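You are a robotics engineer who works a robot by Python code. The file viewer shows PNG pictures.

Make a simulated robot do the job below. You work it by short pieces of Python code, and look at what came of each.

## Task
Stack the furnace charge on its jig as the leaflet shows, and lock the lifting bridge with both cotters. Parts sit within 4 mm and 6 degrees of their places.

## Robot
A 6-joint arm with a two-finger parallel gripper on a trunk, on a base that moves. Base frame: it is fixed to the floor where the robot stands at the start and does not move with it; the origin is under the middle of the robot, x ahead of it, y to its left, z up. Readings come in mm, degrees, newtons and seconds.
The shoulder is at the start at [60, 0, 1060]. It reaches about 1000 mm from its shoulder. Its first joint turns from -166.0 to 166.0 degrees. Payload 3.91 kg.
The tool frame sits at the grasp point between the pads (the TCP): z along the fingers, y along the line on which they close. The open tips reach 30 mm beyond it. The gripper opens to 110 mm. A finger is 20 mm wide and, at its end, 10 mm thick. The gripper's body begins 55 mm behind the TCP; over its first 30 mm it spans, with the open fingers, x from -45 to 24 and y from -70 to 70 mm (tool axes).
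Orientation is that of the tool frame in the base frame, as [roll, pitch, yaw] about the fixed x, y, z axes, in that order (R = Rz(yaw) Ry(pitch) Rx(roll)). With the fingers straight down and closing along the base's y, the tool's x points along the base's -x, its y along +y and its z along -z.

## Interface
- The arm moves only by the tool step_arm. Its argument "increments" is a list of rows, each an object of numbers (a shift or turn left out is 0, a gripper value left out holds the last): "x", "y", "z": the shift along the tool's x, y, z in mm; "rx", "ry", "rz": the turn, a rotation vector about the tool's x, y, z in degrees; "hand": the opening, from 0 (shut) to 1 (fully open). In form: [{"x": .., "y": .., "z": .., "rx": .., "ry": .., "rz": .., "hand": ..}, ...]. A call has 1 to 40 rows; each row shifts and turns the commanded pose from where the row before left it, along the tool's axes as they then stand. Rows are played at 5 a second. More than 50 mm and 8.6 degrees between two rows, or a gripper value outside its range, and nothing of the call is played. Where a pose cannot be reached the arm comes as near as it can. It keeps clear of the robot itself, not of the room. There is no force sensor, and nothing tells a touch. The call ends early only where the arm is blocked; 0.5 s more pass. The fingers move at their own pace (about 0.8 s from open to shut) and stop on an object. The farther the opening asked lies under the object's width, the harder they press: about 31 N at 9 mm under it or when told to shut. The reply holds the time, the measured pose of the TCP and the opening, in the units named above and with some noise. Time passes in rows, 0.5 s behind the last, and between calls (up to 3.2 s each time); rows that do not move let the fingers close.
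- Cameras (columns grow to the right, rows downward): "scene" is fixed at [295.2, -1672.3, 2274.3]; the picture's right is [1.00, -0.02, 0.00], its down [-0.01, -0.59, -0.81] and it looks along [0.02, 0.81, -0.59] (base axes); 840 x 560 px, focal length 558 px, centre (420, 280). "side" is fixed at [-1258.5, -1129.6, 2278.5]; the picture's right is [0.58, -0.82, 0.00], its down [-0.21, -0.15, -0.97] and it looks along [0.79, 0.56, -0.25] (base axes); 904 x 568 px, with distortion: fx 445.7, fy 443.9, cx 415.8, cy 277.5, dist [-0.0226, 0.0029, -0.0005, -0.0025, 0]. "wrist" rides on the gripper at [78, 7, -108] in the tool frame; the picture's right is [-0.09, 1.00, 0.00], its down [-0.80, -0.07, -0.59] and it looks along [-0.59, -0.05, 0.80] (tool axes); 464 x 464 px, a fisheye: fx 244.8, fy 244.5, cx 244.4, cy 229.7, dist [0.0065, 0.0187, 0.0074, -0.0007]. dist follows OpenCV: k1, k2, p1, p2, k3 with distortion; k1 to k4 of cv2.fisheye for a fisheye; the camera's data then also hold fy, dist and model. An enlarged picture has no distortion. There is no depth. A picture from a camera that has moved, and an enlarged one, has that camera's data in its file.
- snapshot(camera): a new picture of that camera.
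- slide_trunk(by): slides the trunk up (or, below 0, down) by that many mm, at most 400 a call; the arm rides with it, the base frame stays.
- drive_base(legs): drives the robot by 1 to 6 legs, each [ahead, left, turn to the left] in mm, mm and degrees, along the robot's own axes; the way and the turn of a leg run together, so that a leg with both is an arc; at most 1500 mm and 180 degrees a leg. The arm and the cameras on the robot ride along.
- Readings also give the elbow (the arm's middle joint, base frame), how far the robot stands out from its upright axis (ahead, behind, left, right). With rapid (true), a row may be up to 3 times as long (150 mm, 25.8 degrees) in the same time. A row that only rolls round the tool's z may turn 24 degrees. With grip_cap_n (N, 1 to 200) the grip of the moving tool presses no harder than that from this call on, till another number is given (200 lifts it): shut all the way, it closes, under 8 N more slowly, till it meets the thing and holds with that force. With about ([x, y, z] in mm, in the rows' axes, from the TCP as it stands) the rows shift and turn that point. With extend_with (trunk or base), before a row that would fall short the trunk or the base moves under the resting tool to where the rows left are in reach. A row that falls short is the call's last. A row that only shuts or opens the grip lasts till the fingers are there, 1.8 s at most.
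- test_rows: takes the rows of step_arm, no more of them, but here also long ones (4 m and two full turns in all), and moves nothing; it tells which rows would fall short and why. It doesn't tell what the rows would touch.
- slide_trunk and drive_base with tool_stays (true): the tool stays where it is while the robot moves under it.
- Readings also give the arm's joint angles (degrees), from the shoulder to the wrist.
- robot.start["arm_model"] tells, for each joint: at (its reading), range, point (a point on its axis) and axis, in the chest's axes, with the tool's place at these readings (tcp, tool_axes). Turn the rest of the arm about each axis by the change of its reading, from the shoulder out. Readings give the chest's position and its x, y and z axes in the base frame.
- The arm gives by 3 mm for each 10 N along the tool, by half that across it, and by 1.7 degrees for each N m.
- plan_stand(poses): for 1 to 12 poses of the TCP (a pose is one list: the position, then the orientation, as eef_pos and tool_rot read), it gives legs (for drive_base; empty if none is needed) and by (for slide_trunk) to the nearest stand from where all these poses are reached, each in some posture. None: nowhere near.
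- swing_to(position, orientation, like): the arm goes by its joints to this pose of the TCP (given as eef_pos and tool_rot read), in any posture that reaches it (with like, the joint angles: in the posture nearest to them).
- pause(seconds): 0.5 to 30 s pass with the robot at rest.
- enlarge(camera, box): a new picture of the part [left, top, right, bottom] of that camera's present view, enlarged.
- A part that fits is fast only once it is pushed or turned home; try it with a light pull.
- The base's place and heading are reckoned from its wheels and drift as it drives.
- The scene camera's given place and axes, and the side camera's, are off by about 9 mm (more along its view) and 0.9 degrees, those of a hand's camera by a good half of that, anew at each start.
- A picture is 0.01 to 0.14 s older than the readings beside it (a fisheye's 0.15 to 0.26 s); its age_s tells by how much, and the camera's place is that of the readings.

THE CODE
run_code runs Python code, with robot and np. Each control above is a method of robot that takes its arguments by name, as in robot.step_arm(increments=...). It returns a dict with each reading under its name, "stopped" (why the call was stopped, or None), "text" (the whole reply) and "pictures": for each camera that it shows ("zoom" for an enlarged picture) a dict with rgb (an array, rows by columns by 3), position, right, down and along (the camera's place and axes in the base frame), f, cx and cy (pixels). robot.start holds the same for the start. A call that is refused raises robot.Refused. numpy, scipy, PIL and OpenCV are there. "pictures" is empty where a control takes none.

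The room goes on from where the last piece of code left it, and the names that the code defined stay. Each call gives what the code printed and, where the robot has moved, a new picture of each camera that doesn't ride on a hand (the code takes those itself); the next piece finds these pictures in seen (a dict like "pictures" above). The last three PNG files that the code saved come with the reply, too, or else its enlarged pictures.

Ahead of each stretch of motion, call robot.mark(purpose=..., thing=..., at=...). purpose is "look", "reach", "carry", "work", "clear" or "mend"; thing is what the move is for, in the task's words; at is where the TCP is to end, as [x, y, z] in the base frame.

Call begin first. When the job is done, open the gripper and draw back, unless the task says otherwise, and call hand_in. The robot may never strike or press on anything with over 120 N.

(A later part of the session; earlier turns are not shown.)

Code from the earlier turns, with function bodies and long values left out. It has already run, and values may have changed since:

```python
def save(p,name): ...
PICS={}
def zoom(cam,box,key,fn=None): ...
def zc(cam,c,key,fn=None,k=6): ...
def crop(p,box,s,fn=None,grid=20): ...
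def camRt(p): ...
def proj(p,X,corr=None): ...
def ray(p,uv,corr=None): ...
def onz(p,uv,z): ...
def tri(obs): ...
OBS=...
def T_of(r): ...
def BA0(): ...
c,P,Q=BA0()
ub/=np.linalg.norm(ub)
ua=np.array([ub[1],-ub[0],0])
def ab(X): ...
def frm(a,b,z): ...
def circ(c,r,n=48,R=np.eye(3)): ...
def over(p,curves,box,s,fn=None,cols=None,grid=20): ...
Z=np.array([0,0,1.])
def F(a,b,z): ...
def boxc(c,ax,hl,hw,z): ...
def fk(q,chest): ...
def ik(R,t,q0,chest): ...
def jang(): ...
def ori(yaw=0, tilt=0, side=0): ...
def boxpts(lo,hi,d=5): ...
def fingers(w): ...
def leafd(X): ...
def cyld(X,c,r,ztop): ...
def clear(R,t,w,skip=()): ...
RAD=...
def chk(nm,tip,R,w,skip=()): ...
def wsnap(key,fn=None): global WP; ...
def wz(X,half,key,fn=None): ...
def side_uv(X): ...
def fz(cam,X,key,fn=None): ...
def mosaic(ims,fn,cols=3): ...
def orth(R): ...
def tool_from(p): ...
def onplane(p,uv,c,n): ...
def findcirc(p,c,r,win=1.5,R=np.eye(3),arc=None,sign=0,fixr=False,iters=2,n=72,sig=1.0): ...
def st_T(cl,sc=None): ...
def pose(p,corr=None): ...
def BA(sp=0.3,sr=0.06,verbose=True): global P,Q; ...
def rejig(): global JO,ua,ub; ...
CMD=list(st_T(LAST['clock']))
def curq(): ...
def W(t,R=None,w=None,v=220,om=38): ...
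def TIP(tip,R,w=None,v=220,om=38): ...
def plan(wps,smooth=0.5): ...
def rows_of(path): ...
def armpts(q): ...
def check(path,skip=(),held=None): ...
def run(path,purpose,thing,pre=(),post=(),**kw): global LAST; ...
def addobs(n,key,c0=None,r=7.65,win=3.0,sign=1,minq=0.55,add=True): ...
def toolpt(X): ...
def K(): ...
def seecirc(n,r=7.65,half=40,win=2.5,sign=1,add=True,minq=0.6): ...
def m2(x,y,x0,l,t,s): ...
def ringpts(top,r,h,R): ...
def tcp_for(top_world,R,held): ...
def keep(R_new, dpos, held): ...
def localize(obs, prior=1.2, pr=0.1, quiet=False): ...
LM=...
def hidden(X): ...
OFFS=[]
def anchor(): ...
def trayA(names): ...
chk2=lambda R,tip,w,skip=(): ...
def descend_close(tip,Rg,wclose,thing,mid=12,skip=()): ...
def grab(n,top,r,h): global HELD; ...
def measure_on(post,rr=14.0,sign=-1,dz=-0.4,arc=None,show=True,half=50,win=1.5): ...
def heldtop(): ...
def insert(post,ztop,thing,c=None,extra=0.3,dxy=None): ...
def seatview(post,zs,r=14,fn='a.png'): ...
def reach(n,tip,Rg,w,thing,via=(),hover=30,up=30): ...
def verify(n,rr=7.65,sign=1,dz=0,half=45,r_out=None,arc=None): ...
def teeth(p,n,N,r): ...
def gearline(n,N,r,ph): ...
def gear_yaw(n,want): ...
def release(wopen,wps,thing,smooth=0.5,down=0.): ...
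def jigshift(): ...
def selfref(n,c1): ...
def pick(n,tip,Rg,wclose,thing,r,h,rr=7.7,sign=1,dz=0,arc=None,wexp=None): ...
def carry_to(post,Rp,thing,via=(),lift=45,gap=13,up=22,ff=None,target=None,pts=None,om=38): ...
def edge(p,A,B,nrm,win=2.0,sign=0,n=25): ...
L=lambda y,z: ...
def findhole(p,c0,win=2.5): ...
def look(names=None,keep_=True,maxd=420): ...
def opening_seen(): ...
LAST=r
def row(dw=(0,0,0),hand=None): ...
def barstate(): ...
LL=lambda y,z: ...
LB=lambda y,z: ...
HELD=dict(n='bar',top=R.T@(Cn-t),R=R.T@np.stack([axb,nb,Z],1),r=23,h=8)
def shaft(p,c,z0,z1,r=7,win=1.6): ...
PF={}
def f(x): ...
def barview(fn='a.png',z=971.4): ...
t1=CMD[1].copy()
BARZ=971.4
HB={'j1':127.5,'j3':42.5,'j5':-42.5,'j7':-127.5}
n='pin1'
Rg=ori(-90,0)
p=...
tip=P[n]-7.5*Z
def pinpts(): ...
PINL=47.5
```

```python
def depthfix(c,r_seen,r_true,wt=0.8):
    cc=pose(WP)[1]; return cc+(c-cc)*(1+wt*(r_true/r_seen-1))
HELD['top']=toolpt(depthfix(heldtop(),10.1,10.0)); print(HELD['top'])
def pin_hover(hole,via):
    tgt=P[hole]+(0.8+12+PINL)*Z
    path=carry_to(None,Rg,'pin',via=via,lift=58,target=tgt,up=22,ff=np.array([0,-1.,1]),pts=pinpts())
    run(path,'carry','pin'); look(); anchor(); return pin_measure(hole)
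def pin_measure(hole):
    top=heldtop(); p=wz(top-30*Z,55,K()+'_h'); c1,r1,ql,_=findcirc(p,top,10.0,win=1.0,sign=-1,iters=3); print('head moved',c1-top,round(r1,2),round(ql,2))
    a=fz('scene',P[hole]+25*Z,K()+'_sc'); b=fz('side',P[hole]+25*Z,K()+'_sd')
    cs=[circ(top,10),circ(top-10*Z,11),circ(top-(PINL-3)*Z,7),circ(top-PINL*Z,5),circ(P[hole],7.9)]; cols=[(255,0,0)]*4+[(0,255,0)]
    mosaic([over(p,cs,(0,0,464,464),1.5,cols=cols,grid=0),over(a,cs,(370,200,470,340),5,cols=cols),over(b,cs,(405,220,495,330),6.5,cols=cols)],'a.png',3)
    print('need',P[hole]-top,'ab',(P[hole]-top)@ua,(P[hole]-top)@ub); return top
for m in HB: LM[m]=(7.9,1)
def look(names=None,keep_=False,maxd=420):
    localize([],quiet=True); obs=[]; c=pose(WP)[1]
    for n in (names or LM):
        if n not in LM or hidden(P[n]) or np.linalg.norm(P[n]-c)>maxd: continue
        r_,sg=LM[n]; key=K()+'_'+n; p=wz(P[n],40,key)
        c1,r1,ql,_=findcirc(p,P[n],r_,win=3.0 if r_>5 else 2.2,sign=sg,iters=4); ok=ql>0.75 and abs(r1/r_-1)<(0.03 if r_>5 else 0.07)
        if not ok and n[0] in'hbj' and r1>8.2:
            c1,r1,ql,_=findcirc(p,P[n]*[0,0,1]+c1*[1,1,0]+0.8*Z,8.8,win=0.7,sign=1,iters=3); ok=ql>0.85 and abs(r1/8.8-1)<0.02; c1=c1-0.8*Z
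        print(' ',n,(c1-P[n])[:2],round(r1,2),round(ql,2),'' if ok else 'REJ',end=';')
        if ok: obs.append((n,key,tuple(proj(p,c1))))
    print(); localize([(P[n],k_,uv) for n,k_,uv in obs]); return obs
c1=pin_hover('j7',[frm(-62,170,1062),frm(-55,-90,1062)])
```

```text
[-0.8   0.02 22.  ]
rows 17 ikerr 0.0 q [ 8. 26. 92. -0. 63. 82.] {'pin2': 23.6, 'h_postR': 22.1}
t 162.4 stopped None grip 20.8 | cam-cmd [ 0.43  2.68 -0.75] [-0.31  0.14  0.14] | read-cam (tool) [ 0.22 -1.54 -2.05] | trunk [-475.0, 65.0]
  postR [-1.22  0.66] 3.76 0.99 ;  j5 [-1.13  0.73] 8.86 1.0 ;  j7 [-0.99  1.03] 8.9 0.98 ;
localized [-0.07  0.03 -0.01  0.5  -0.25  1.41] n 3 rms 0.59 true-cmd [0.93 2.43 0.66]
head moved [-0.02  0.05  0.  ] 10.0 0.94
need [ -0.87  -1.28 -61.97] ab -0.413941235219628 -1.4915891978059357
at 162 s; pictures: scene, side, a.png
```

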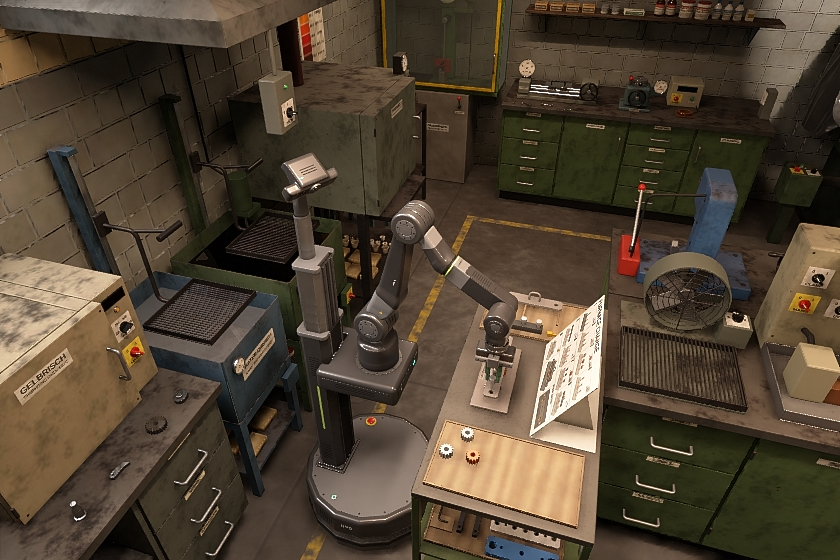

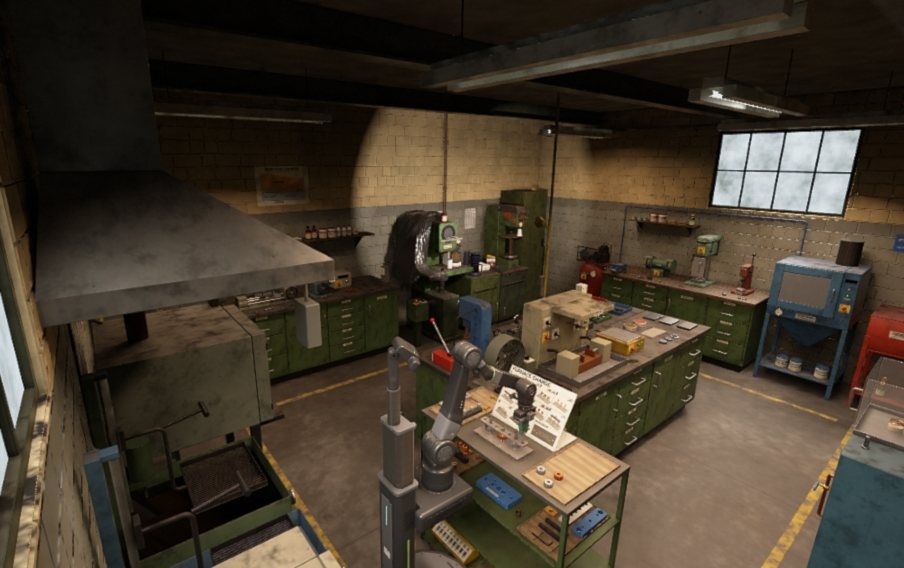

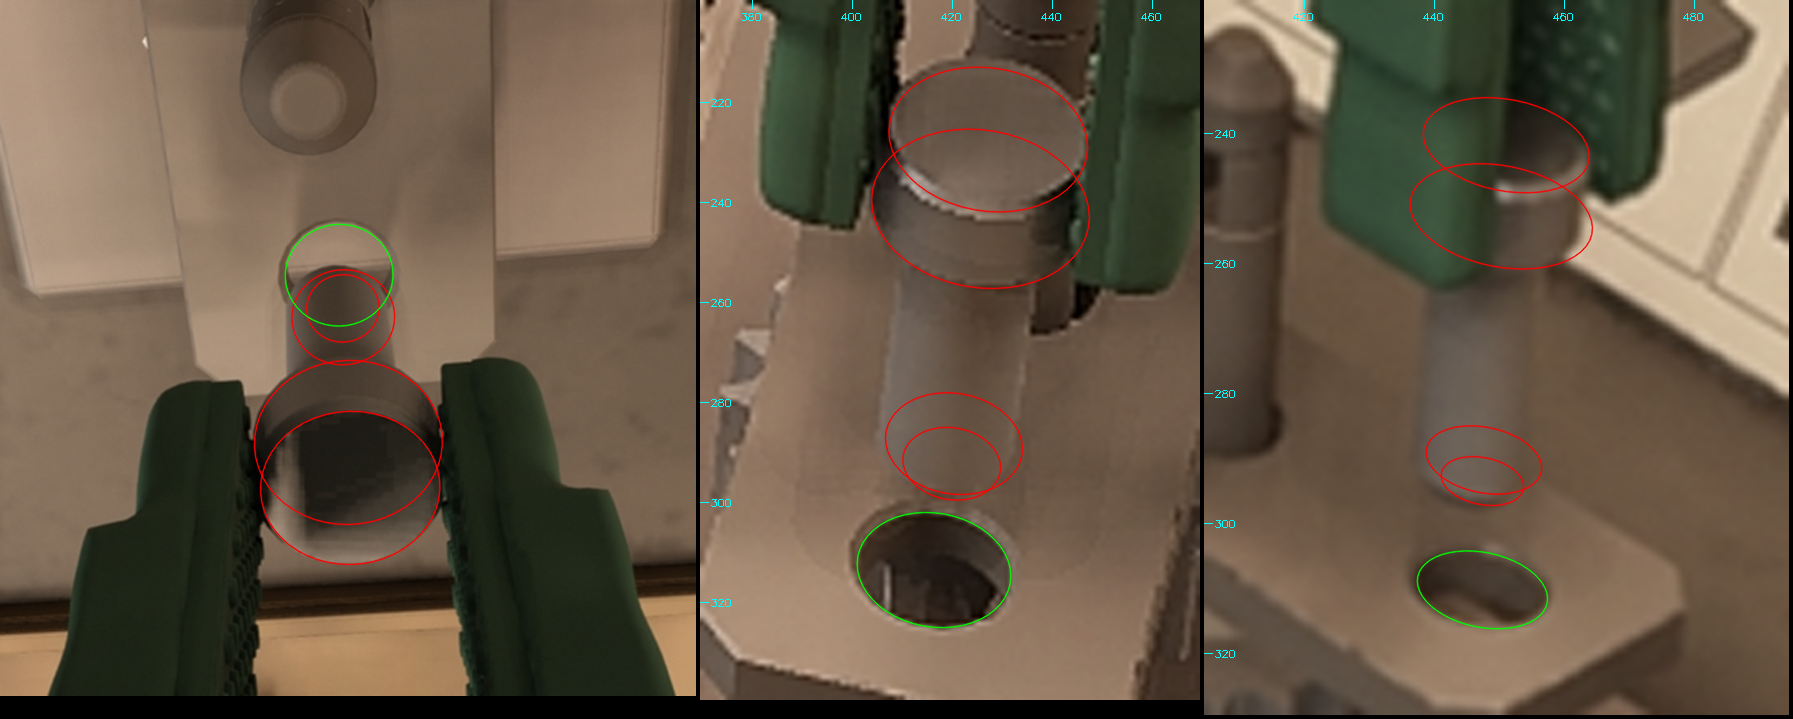

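```python
def shank_off(top):
    A=[];B=[]
    for key,w_,bias in[(K()+'_sc',1,0),(K()+'_sd',0.6,0.35),(K()+'_h',1,0)]:
        s,o,r_=shaft(PICS[key],top,top[2]-43,top[2]-(36 if key.endswith('_h') else 25),r=7.05,win=1.8); print(key[-3:],round(o,2),round(r_,2),end=' | ')
        if abs(r_-7.05)<0.45: A.append(w_*s[:2]); B.append(w_*(o-bias))
    A+= [[0.3,0],[0,0.3]]; B+=[0,0]
    d=np.linalg.lstsq(np.array(A),np.array(B),rcond=None)[0]; print('shank off',d); return np.r_[d,0]
def pin_insert(hole,top,off):
    d=P[hole]-top-off; d[2]=0; gap=top[2]-PINL-(P[hole][2]+0.8); dz=(P[hole][2]+0.8+10.0)-top[2]-0.7; t=CMD[1].copy(); print('shift',d,'gap',gap,'dz',dz)
    path=plan([W(t+d-Z*(gap-5),v=22),W(t+d-Z*(gap+9),v=28),W(t+d+Z*(dz+6),v=55),W(t+d+Z*dz,v=30)],0.3); check(path)
    run(path,'carry','pin'); localize([]); anchor(); print(heldtop())
    pinview(hole)
def pinview(hole,fn='a.png'):
    a=fz('scene',P[hole]+10*Z,K()+'_sc'); b=fz('side',P[hole]+10*Z,K()+'_sd'); c=P[hole]+0.8*Z
    cs=[circ(c+10*Z,10),circ(c+0.5*Z,11)]
    mosaic([WP,over(a,cs,(360,200,480,340),4),over(b,cs,(395,230,505,340),5)],fn,3)
off=shank_off(c1); pin_insert('j7',c1,off)
```

```text
_sc 0.75 7.05 | _sd 1.01 6.26 | 4_h -0.75 6.9 | shank off [-0.69  0.2 ]
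shift [-0.18 -1.48  0.  ] gap 13.665326360622998 dz -51.865326360623
rows 9 ikerr 0.0 q [ 7. 30. 95. -0. 55. 82.] {'postR': 24.4}
t 164.4 stopped None grip 20.8 | cam-cmd [-0.36  0.04  0.58] [-0.25 -0.05  0.15] | read-cam (tool) [-0.94 -1.54  0.87] | trunk [-475.0, 65.0]
localized [ 0.    0.    0.   -0.88 -0.2  -0.44] n 0 rms 0 true-cmd [-1.24 -0.16  0.15]
[ 547.97 -485.66  981.64]
at 164 s; pictures: scene, side, a.png
```

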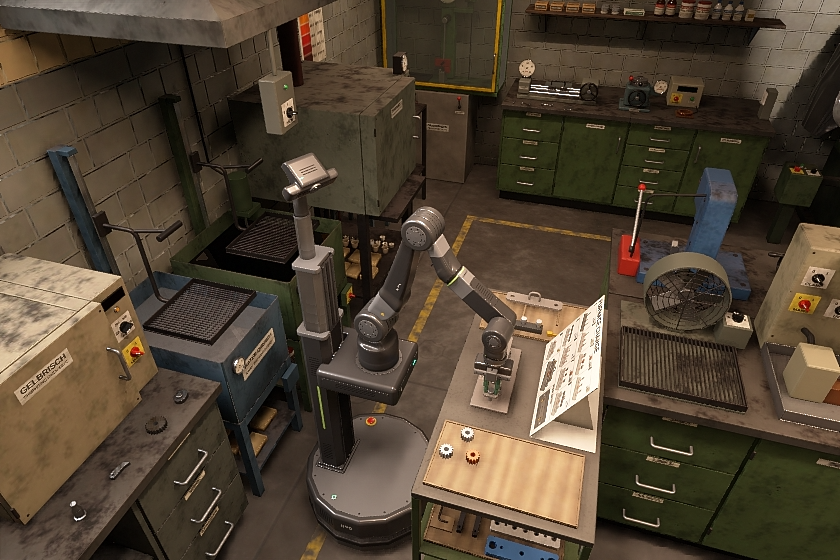

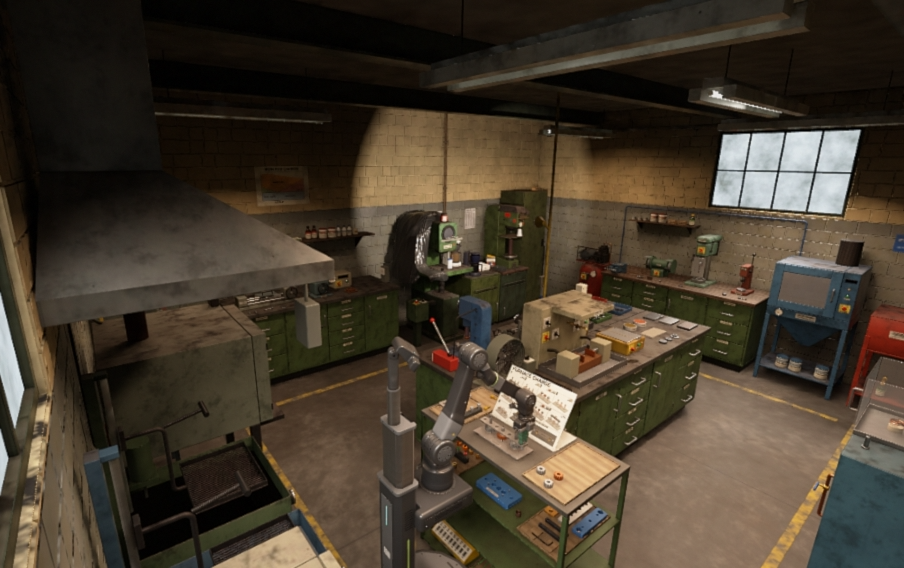

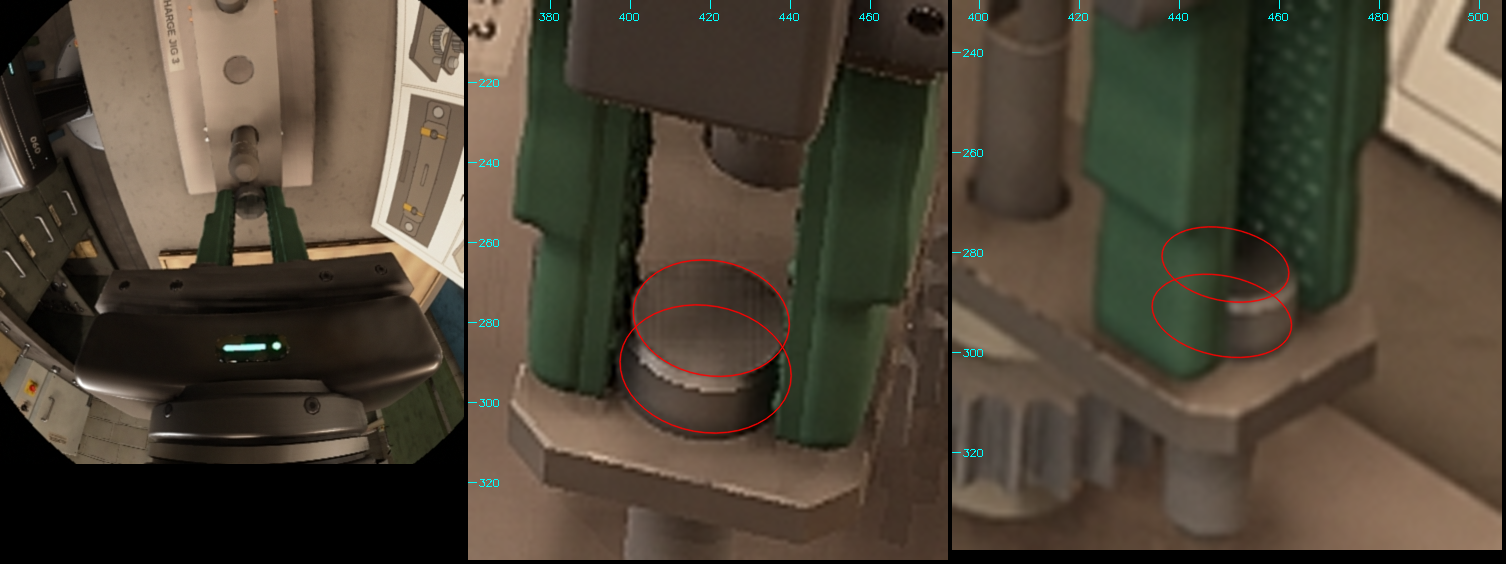

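```python
def pick(n,tip,Rg,wclose,thing,r,h,rr=7.7,sign=1,dz=0,arc=None,wexp=None):
    LM.pop(n,None); descend_close(tip,Rg,wclose,thing,skip=[n]); obs=look(); anchor(); print('offs',OFFS[-1][1:])
    p=wz(P[n],50,K()+'_t'); c1,r1,ql,_=findcirc(p,P[n]+dz*Z,rr,win=2,sign=sign,iters=4,arc=arc); c1=c1-dz*Z; print(n,'off by',c1-P[n],'r',round(r1,2),'q',round(ql,2))
    mosaic([WP,over(p,[circ(c1,r1),circ(c1,r)],(0,0,464,464),1,grid=0)],'b.png')
    ok=ql>0.6 and abs(r1-rr)<0.3 and abs(LAST['grip_width']-(wexp or 2*r-1.5))<2
    if ok: grab(n,depthfix(c1,r1,rr,0.8 if len(obs)<3 else 0.5),r,h)
    else: print('PICK NOT CONFIRMED')
    return ok
def placed_pin(hole):
    LM.pop(hole,None); m='pin'+hole; P[m]=P[hole]+10.8*Z; RAD[m]=11; LM[m]=(10.0,-1)
def next_pin(n,hole_done,via):
    t1=CMD[1].copy()
    release(35,[W(t1+[0,0,58],v=170),W(t1+15*ub+[0,0,76])],'pin'); localize([],quiet=True); anchor(); placed_pin(hole_done); LM.pop('pin'+hole_done); pinview(hole_done,'c.png')
    tip=P[n]-7.5*Z
    if reach(n,tip,Rg,35,'pin',via=via,hover=22,up=25):
        c1=verify(n,rr=10.0,sign=-1)
        if np.linalg.norm(c1-P[n])<3: selfref2(n,c1)
        return c1
def selfref2(n,c1):
    obs=[(P[m],k_,uv) for m,k_,uv in LASTOBS]+[(P[n],K()+'_t',tuple(proj(PICS[K()+'_t'],c1)))]
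    localize(obs); CMD[1]=st_T(LAST['clock'])[1]
_look=look
def look(*a,**k):
    global LASTOBS; LASTOBS=_look(*a,**k); return LASTOBS
n='pin2'; c1=next_pin(n,'j7',[TIP(frm(-8,130,1050),Rg)])
```

```text
rows 5 ikerr 0.0 q [ 6. 23. 91. -0. 66. 84.] {'postR': 24.9}
t 166.5 stopped None grip 34.9 | cam-cmd [ 0.05 -1.11 -1.91] [-0.3   0.11 -0.06] | read-cam (tool) [ 0.33  0.1  -0.27] | trunk [-475.0, 65.0]
rows 13 ikerr 0.0 q [-41.  35.  86.  -0.  58. 131.] {'postR': 24.8, 'postL': 24.1, 'pin2': 15.9, 'pin3': 22.0}
t 170.0 stopped None grip 34.9 | cam-cmd [ 2.97  0.76 -2.16] [-0.29 -0.03  0.1 ] | read-cam (tool) [ 0.37 -1.56 -1.17] | trunk [-475.0, 65.0]
  pin3 [-0.14 -0.55] 10.1 0.93 ;  pin4 [ 0.37 -0.73] 10.1 0.94 ;
localized [ 0.01  0.02 -0.01 -0.46  0.38 -0.39] n 2 rms 0.38 true-cmd [ 2.51  1.14 -2.55]
offs (array([ 2.51,  1.14, -2.55]), array([-0.28, -0.01,  0.09]))
pin2 off by [-0.17  0.2   0.  ] r 10.02 q 1.0
localized [ 0.01  0.03  0.02 -0.37  0.1  -0.69] n 3 rms 0.28 true-cmd [ 2.6   0.87 -2.85]
at 170 s; pictures: scene, side, c.png, a.png
```

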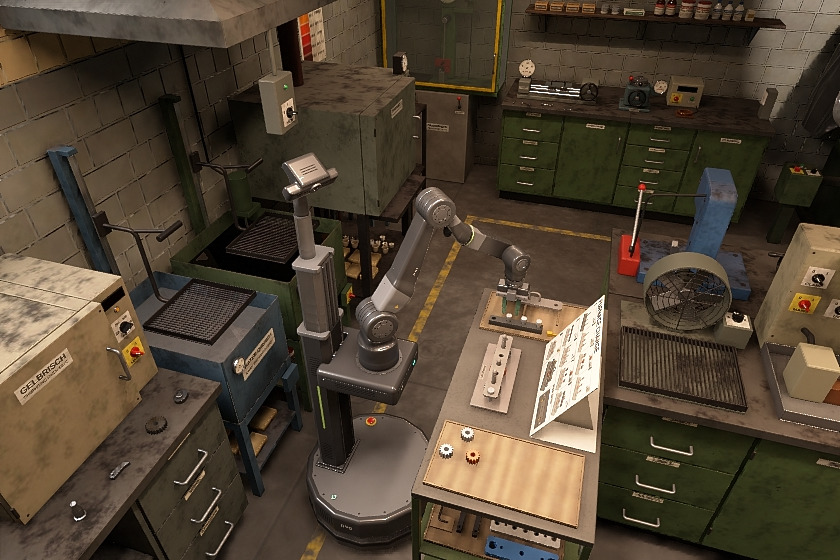

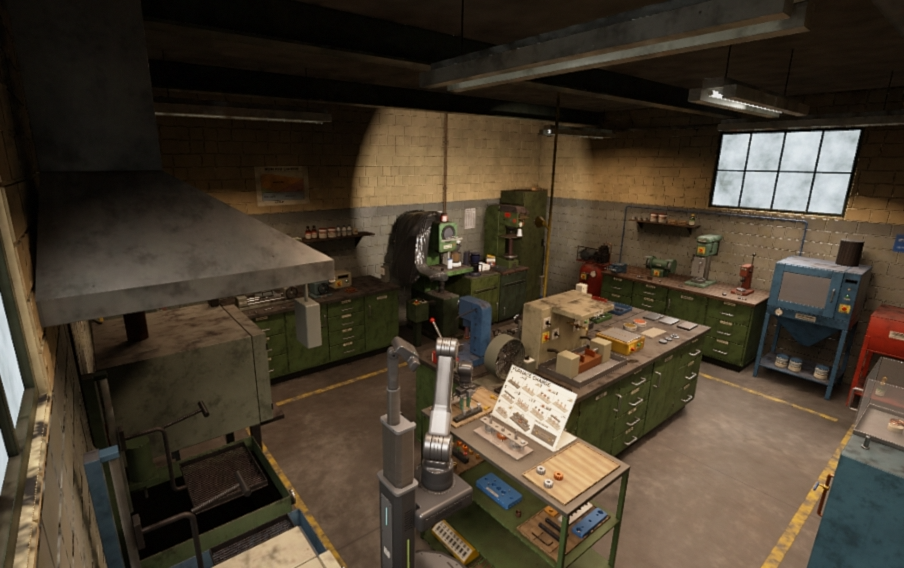

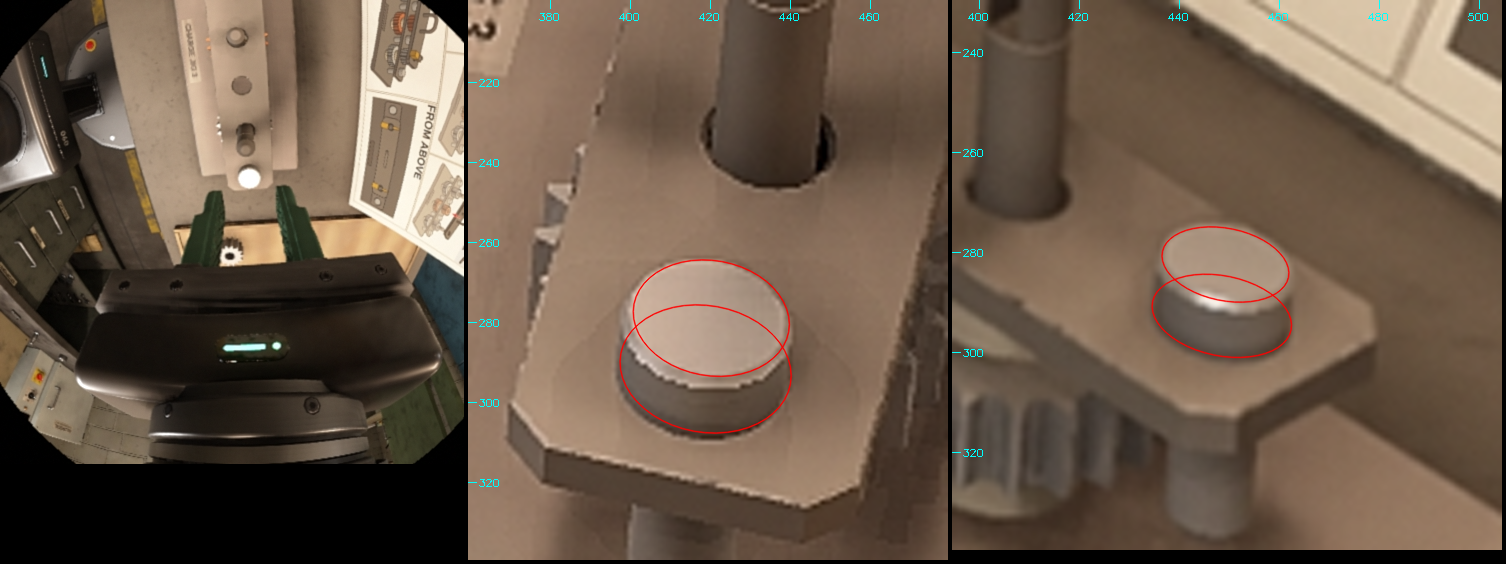

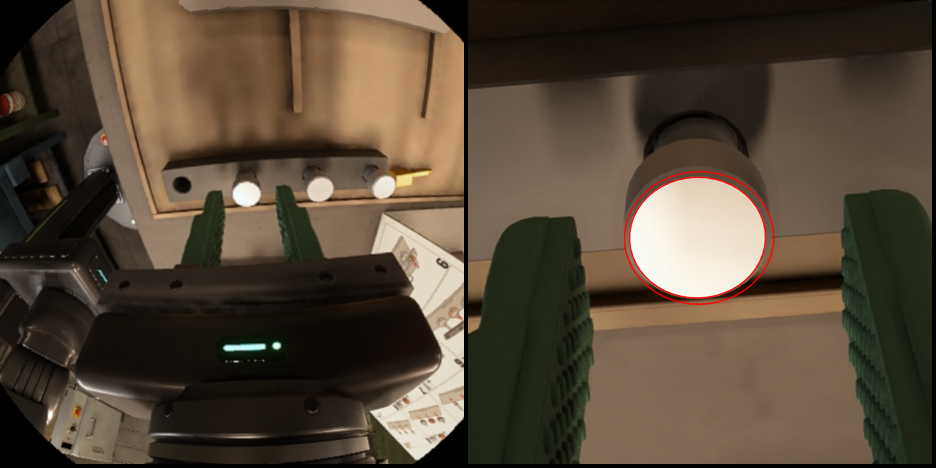

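```python
tip=P[n]-7.5*Z
if pick(n,tip,Rg,12,'pin',11,PINL,rr=10.0,sign=-1,wexp=20.6):
    c1=pin_hover('j5',[frm(-40,150,1068),frm(-38,20,1068)]); off=shank_off(c1)
```

```text
rows 4 ikerr 0.0 q [-41.  37.  87.  -0.  55. 131.] {'pin3': 16.5}
t 171.6 stopped None grip 20.9 | cam-cmd [-0.1  -1.69  1.52] [-0.37  0.13  0.12] | read-cam (tool) [0.7  0.52 0.11] | trunk [-475.0, 65.0]
  pin3 [0.2  1.17] 10.04 0.94 ;  pin4 [0.46 1.09] 10.04 1.0 ;
localized [ 0.    0.02 -0.02  0.16 -1.05 -0.32] n 2 rms 0.35 true-cmd [ 0.06 -2.75  1.2 ]
offs (array([ 0.06, -2.75,  1.2 ]), array([-0.37,  0.15,  0.1 ]))
pin2 off by [ 0.84 -0.3   0.  ] r 10.03 q 1.0
held [ 2.95 -0.02 23.31]
rows 14 ikerr 0.0 q [-3. 24. 94. -0. 62. 93.] {'pin3': 22.6, 'h_postM': 20.9, 'h_postR': 24.1, 'postR': 23.5}
t 175.5 stopped None grip 20.9 | cam-cmd [-2.09  2.49  0.76] [-0.29  0.22  0.14] | read-cam (tool) [-0.72 -0.11 -0.73] | trunk [-475.0, 65.0]
  postR [0.05 0.74] 3.5 0.82 ;  postM [-0.13  0.52] 4.21 1.0 ;  j3 [0.06 0.34] 8.87 1.0 ;  j5 [-0.3   1.32] 8.28 0.93 REJ;
localized [-0.    0.01  0.01 -0.09 -0.72  0.78] n 3 rms 0.42 true-cmd [-2.18  1.77  1.53]
head moved [ 0.01 -0.05  0.  ] 9.96 0.88
need [  2.28  -0.66 -62.82] ab 2.369370545754964 0.10277014604042975
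_sc 0.64 7.09 | _sd 0.15 6.45 | 5_h -0.9 6.9 | shank off [-0.65  0.4 ]
at 175 s; pictures: scene, side, b.png, a.png
```

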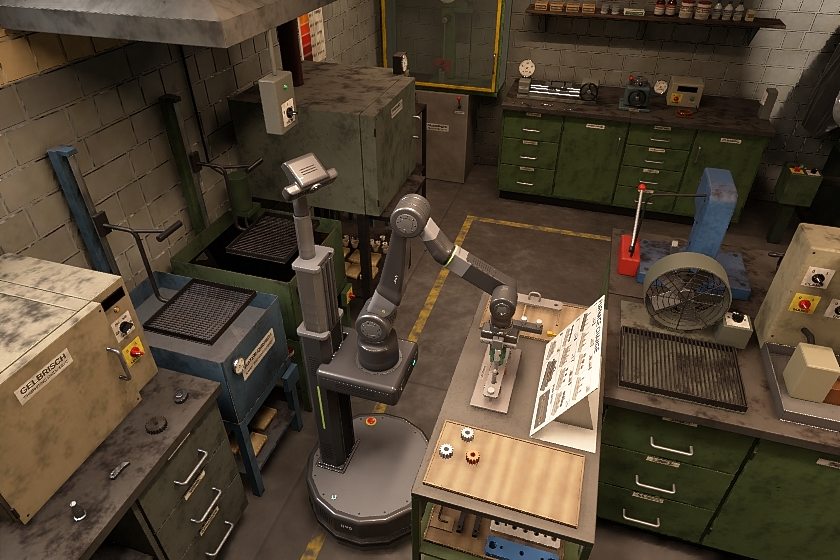

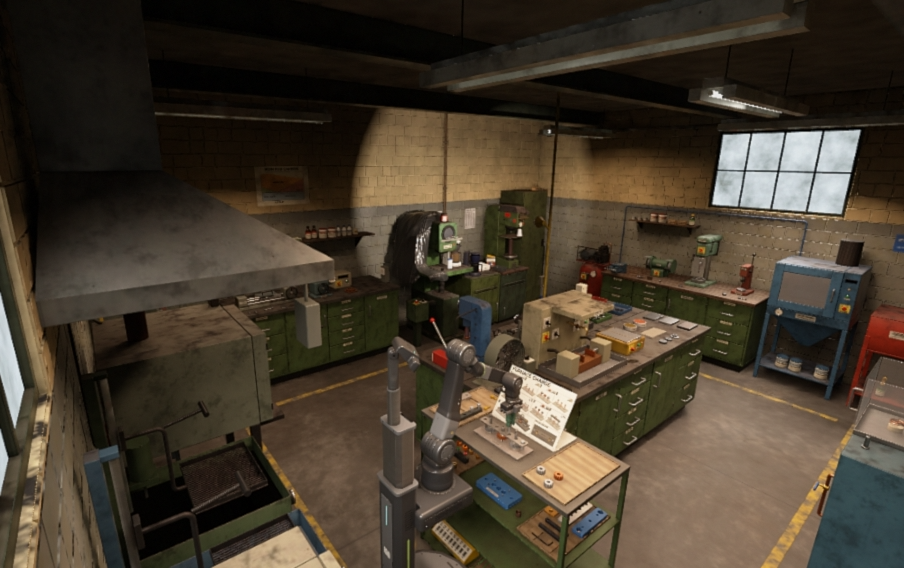

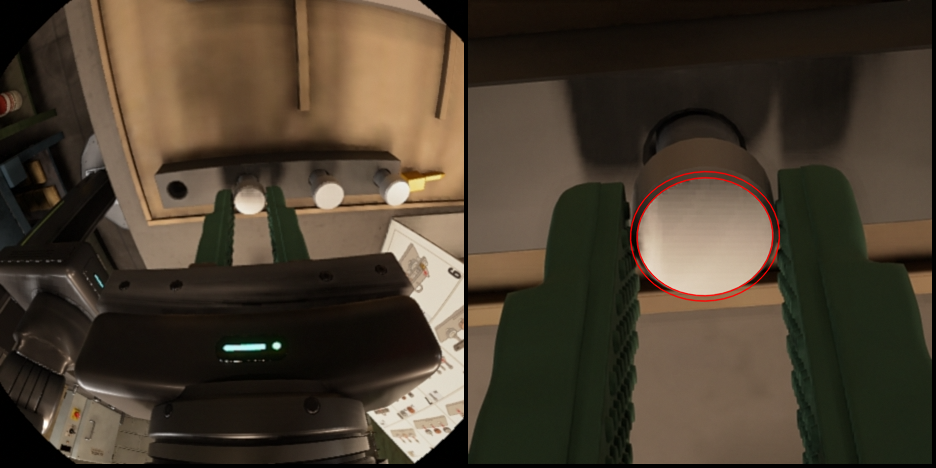

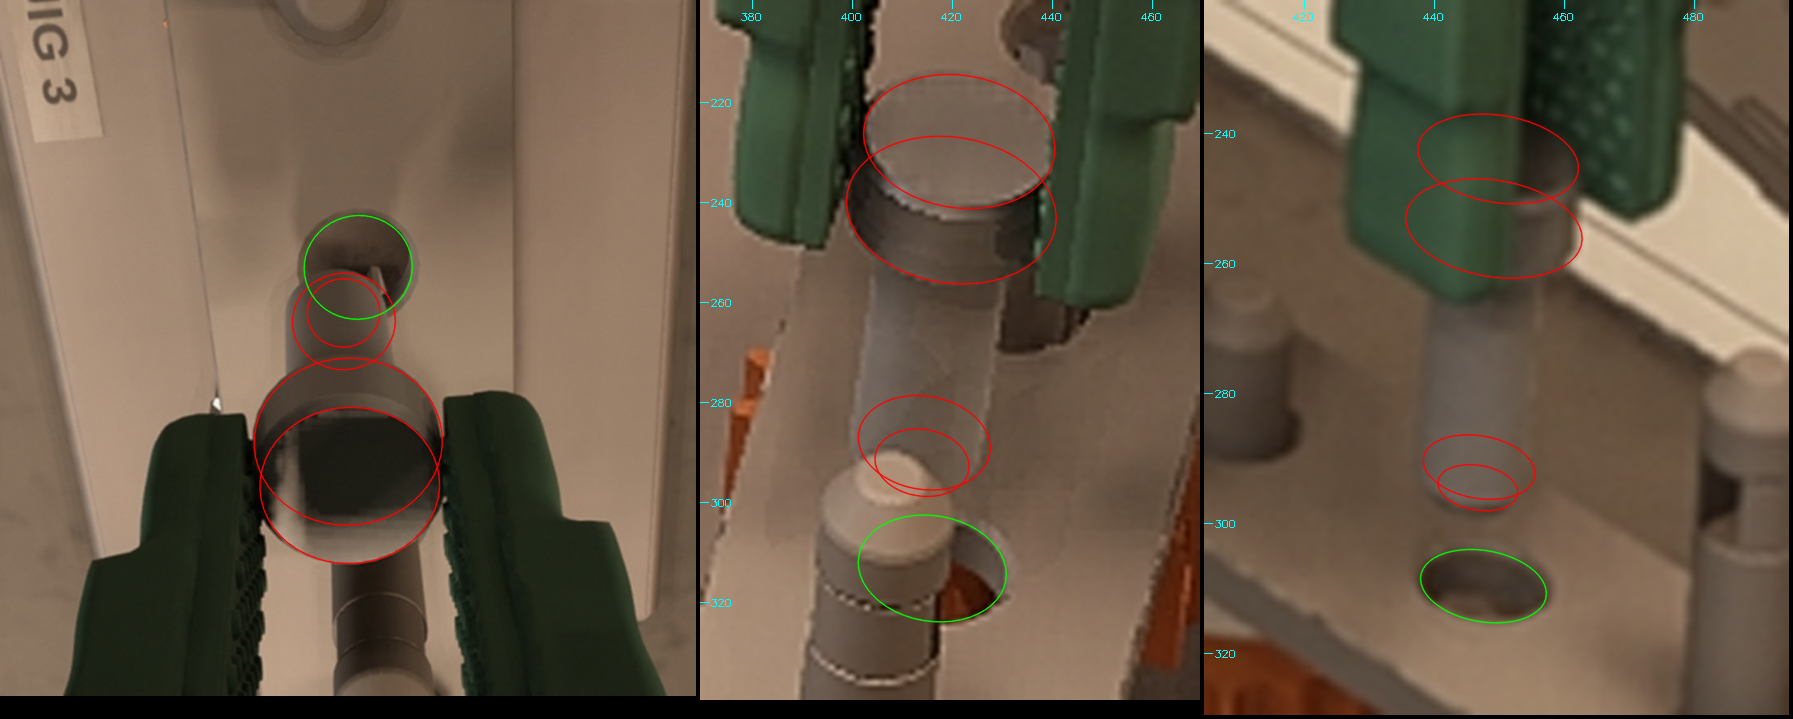

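```python
import inspect
print(c1, off)
r=pin_insert('j5',c1,off)
print(r)
```

```text
[ 573.16 -404.1  1034.22] [-0.65  0.4   0.  ]
shift [ 2.93 -1.06  0.  ] gap 14.516582083887329 dz -52.71658208388733
rows 10 ikerr 0.0 q [-3. 28. 98. -0. 54. 93.] {'postR': 24.2}
t 177.8 stopped None grip 20.9 | cam-cmd [ 0.73  0.47 -0.23] [-0.43 -0.04  0.04] | read-cam (tool) [-0.92 -0.43 -0.49] | trunk [-475.0, 65.0]
localized [ 0.    0.    0.   -0.35 -0.37  0.25] n 0 rms 0 true-cmd [0.38 0.1  0.02]
[ 576.58 -405.11  981.52]
None
at 178 s; pictures: scene, side, a.png
```

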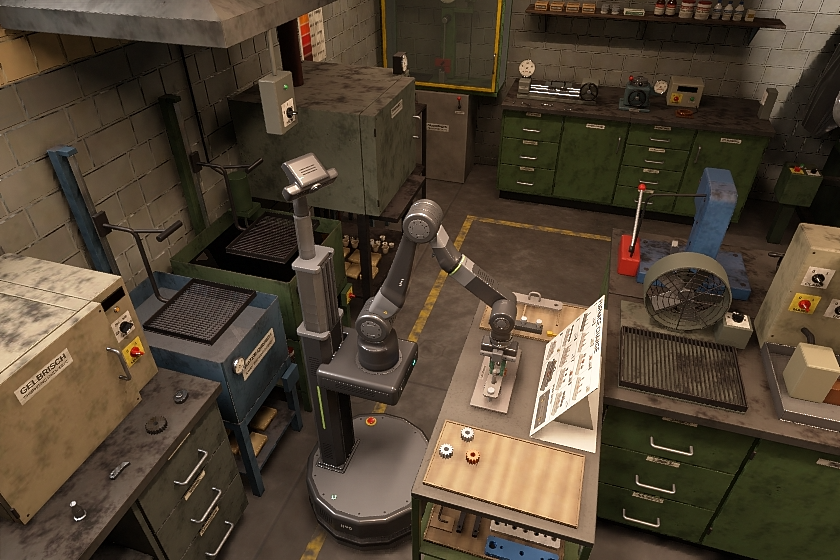

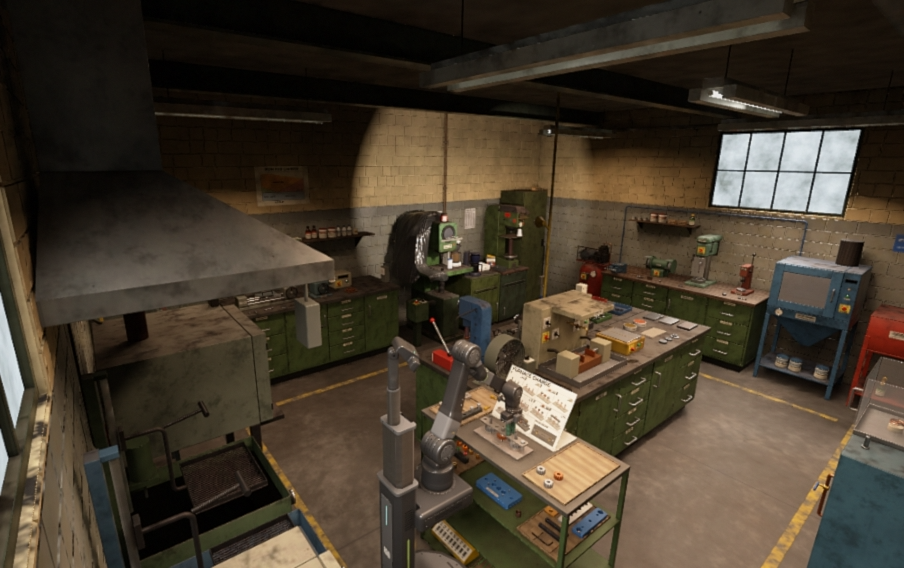

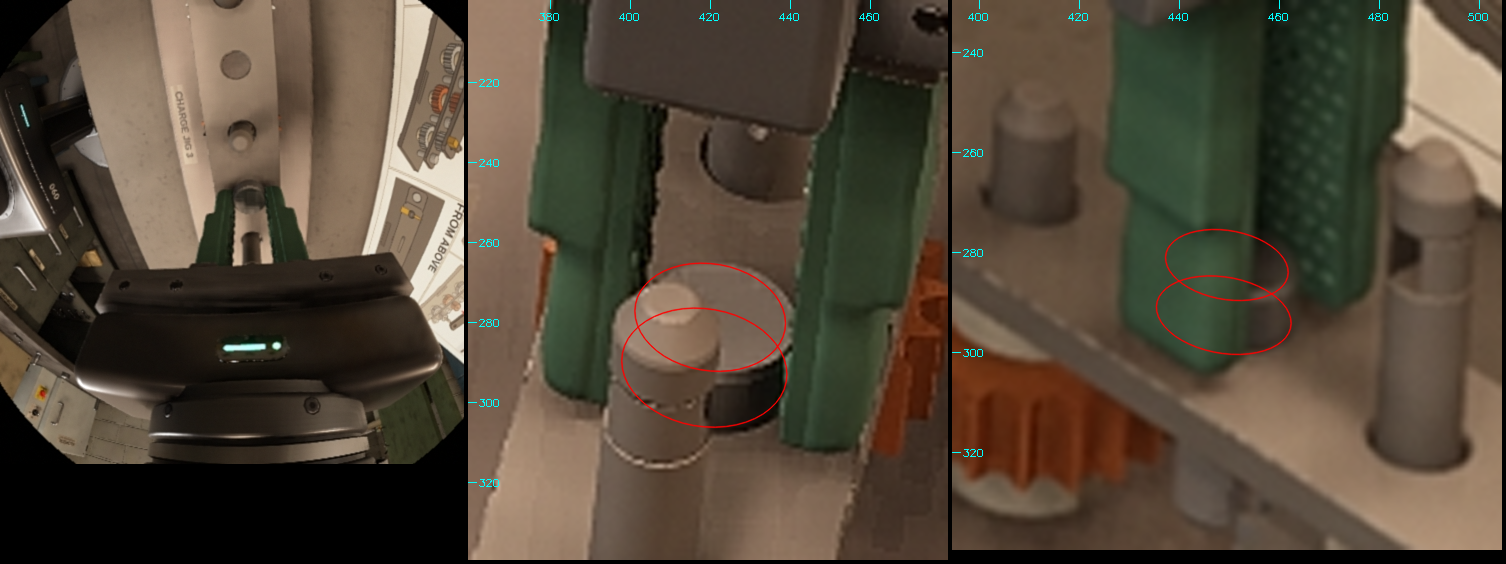

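```python
n='pin3'; c1=next_pin(n,'j5',[TIP(frm(20,130,1050),Rg)])
print(c1)
```

```text
rows 5 ikerr 0.0 q [-5. 22. 92. -0. 66. 95.] {}
t 180.0 stopped None grip 34.7 | cam-cmd [ 0.1  -2.61  2.32] [-0.36 -0.12  0.01] | read-cam (tool) [ 0.43 -1.01  0.07] | trunk [-475.0, 65.0]
rows 11 ikerr 0.0 q [-38.  40.  77.  -0.  62. 127.] {'pin3': 15.9, 'pin4': 22.0}
t 183.1 stopped None grip 34.7 | cam-cmd [-0.52  1.85 -4.89] [-0.47  0.06  0.2 ] | read-cam (tool) [-0.39 -0.63 -1.49] | trunk [-475.0, 65.0]
  pin4 [-0.55  0.28] 10.04 0.9 ;
localized [-0.   -0.01  0.    0.14 -0.21  0.97] n 1 rms 0.06 true-cmd [-0.38  1.64 -3.92]
offs (array([-0.38,  1.64, -3.92]), array([-0.47,  0.05,  0.2 ]))
pin3 off by [-0.36  0.07  0.  ] r 10.06 q 1.0
localized [-0.   -0.01 -0.01  0.3  -0.65  0.25] n 2 rms 0.27 true-cmd [-0.22  1.2  -4.64]
[ 714.67 -122.62  959.6 ]
at 183 s; pictures: scene, side, c.png, a.png
```

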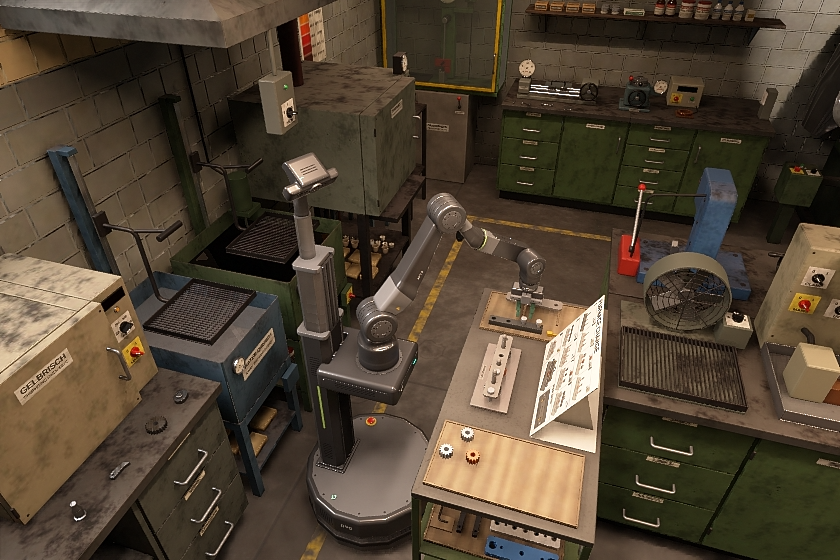

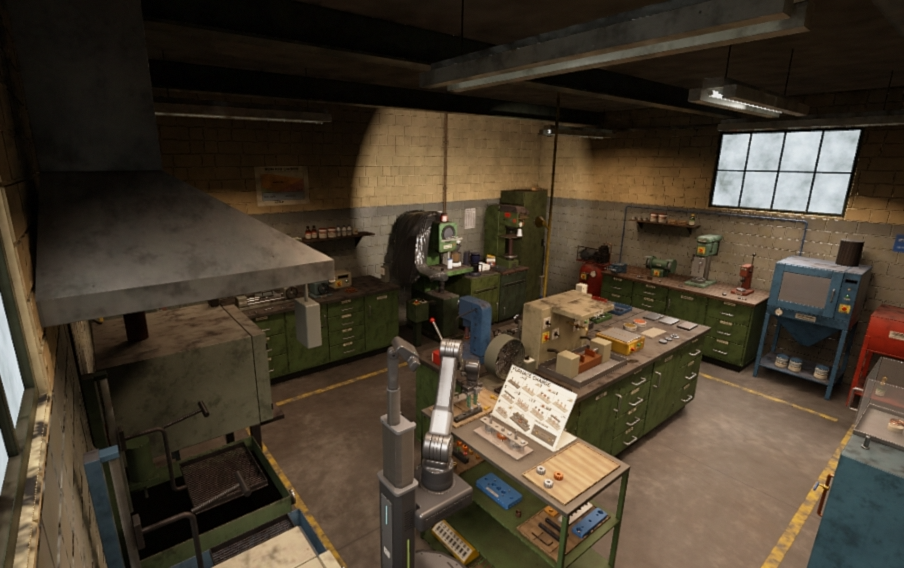

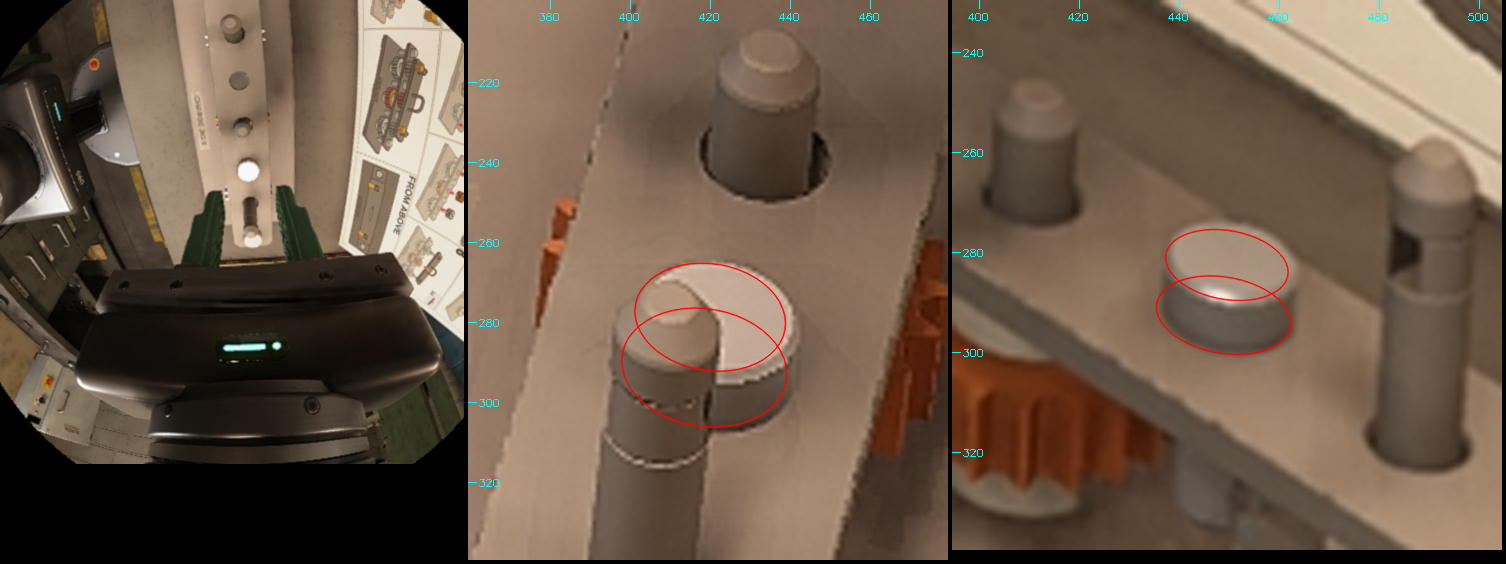

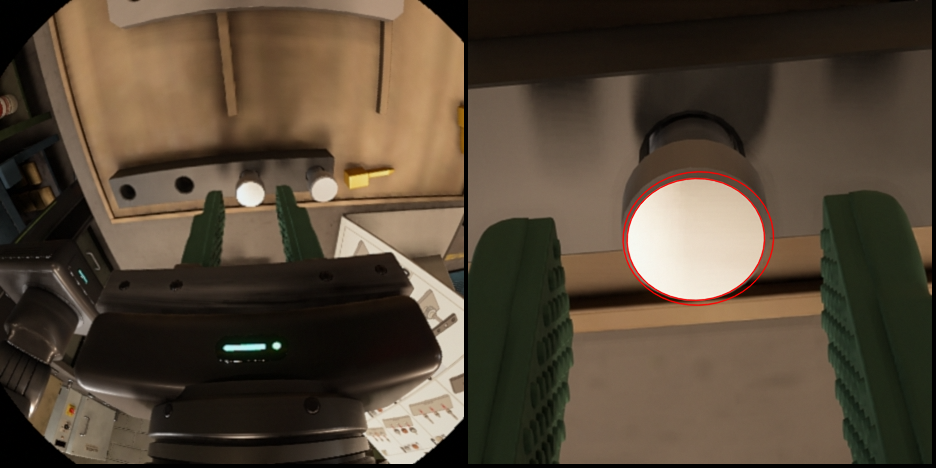

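```python
import inspect
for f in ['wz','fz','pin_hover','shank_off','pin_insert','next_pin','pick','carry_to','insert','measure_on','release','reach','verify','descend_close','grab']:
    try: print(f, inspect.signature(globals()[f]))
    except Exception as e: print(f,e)
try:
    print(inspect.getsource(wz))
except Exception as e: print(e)
pc=wz(frm(152,259,922),40,'c1_a')
print(type(pc), pc.keys() if hasattr(pc,'keys') else None)
from PIL import Image
Image.fromarray(pc['rgb']).save('b.png')
```

```text
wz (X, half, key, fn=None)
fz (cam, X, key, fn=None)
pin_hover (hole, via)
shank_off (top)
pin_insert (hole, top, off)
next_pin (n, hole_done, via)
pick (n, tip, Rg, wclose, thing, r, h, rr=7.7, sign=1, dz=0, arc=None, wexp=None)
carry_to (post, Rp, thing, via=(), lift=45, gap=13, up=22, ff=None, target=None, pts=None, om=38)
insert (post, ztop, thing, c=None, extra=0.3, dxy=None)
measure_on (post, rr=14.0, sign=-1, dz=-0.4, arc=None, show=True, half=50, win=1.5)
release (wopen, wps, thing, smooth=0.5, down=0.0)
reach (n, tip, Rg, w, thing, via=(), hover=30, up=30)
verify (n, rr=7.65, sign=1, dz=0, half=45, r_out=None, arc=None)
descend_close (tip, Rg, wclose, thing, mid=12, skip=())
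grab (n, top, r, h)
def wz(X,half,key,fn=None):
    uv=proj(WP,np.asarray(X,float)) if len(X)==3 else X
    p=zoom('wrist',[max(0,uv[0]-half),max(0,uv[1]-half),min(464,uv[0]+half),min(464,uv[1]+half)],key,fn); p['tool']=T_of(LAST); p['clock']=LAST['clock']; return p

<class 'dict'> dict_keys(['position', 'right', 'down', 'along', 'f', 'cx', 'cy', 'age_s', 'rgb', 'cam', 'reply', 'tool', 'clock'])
at 183 s; pictures: b.png
```

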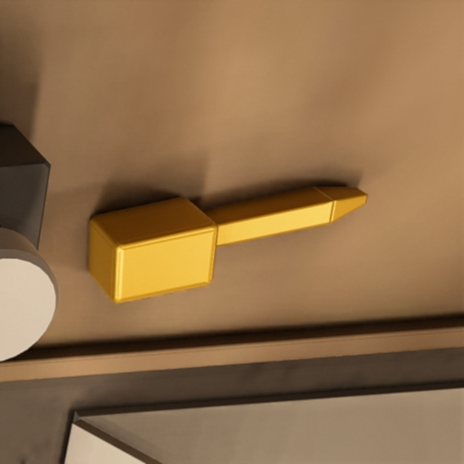

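```python
tip=P[n]-7.5*Z
if pick(n,tip,Rg,12,'pin',11,PINL,rr=10.0,sign=-1,wexp=20.6):
    c1=pin_hover('j3',[frm(38,165,1068)]); off=shank_off(c1); print(c1,off)
```

```text
rows 4 ikerr 0.0 q [-38.  42.  78.  -0.  59. 127.] {'pin4': 16.5}
t 184.8 stopped None grip 21.0 | cam-cmd [-0.19  0.98  2.62] [-0.51  0.19  0.02] | read-cam (tool) [-0.42 -0.65  0.33] | trunk [-475.0, 65.0]
  pin4 [-0.58  0.88] 10.05 0.96 ;
localized [-0.   -0.01 -0.    0.12 -0.64  0.28] n 1 rms 0.1 true-cmd [-0.06  0.34  2.9 ]
offs (array([-0.06,  0.34,  2.9 ]), array([-0.51,  0.18,  0.01]))
pin3 off by [-0.22  0.16  0.  ] r 10.11 q 0.93
held [ 0.76 -0.05 24.15]
rows 12 ikerr 0.0 q [-15.  24.  94.  -0.  62. 105.] {'pin4': 23.7, 'h_postL': 2.5, 'postL': 24.1}
t 188.3 stopped None grip 21.0 | cam-cmd [ 2.47  0.83 -0.42] [-0.44 -0.02  0.17] | read-cam (tool) [ 0.24 -0.74 -0.18] | trunk [-475.0, 65.0]
  postL [0.01 0.94] 3.72 1.0 ;  postM [0.32 1.25] 4.06 0.88 ;  j1 [0.35 0.48] 8.83 1.0 ;  j3 [0.15 1.39] 8.38 0.97 REJ;
localized [ 0.02  0.06  0.01 -0.3  -0.42  0.98] n 3 rms 0.82 true-cmd [2.17 0.41 0.56]
head moved [0.   0.07 0.  ] 9.99 0.94
need [ -2.15   0.77 -61.86] ab -2.286573443240005 0.0471497558043738
_sc 0.19 7.01 | _sd -0.49 6.04 | 3_h -0.19 6.94 | shank off [-0.17  0.05]
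[ 604.61 -324.93 1033.26] [-0.17  0.05  0.  ]
at 188 s; pictures: scene, side, b.png, a.png
```

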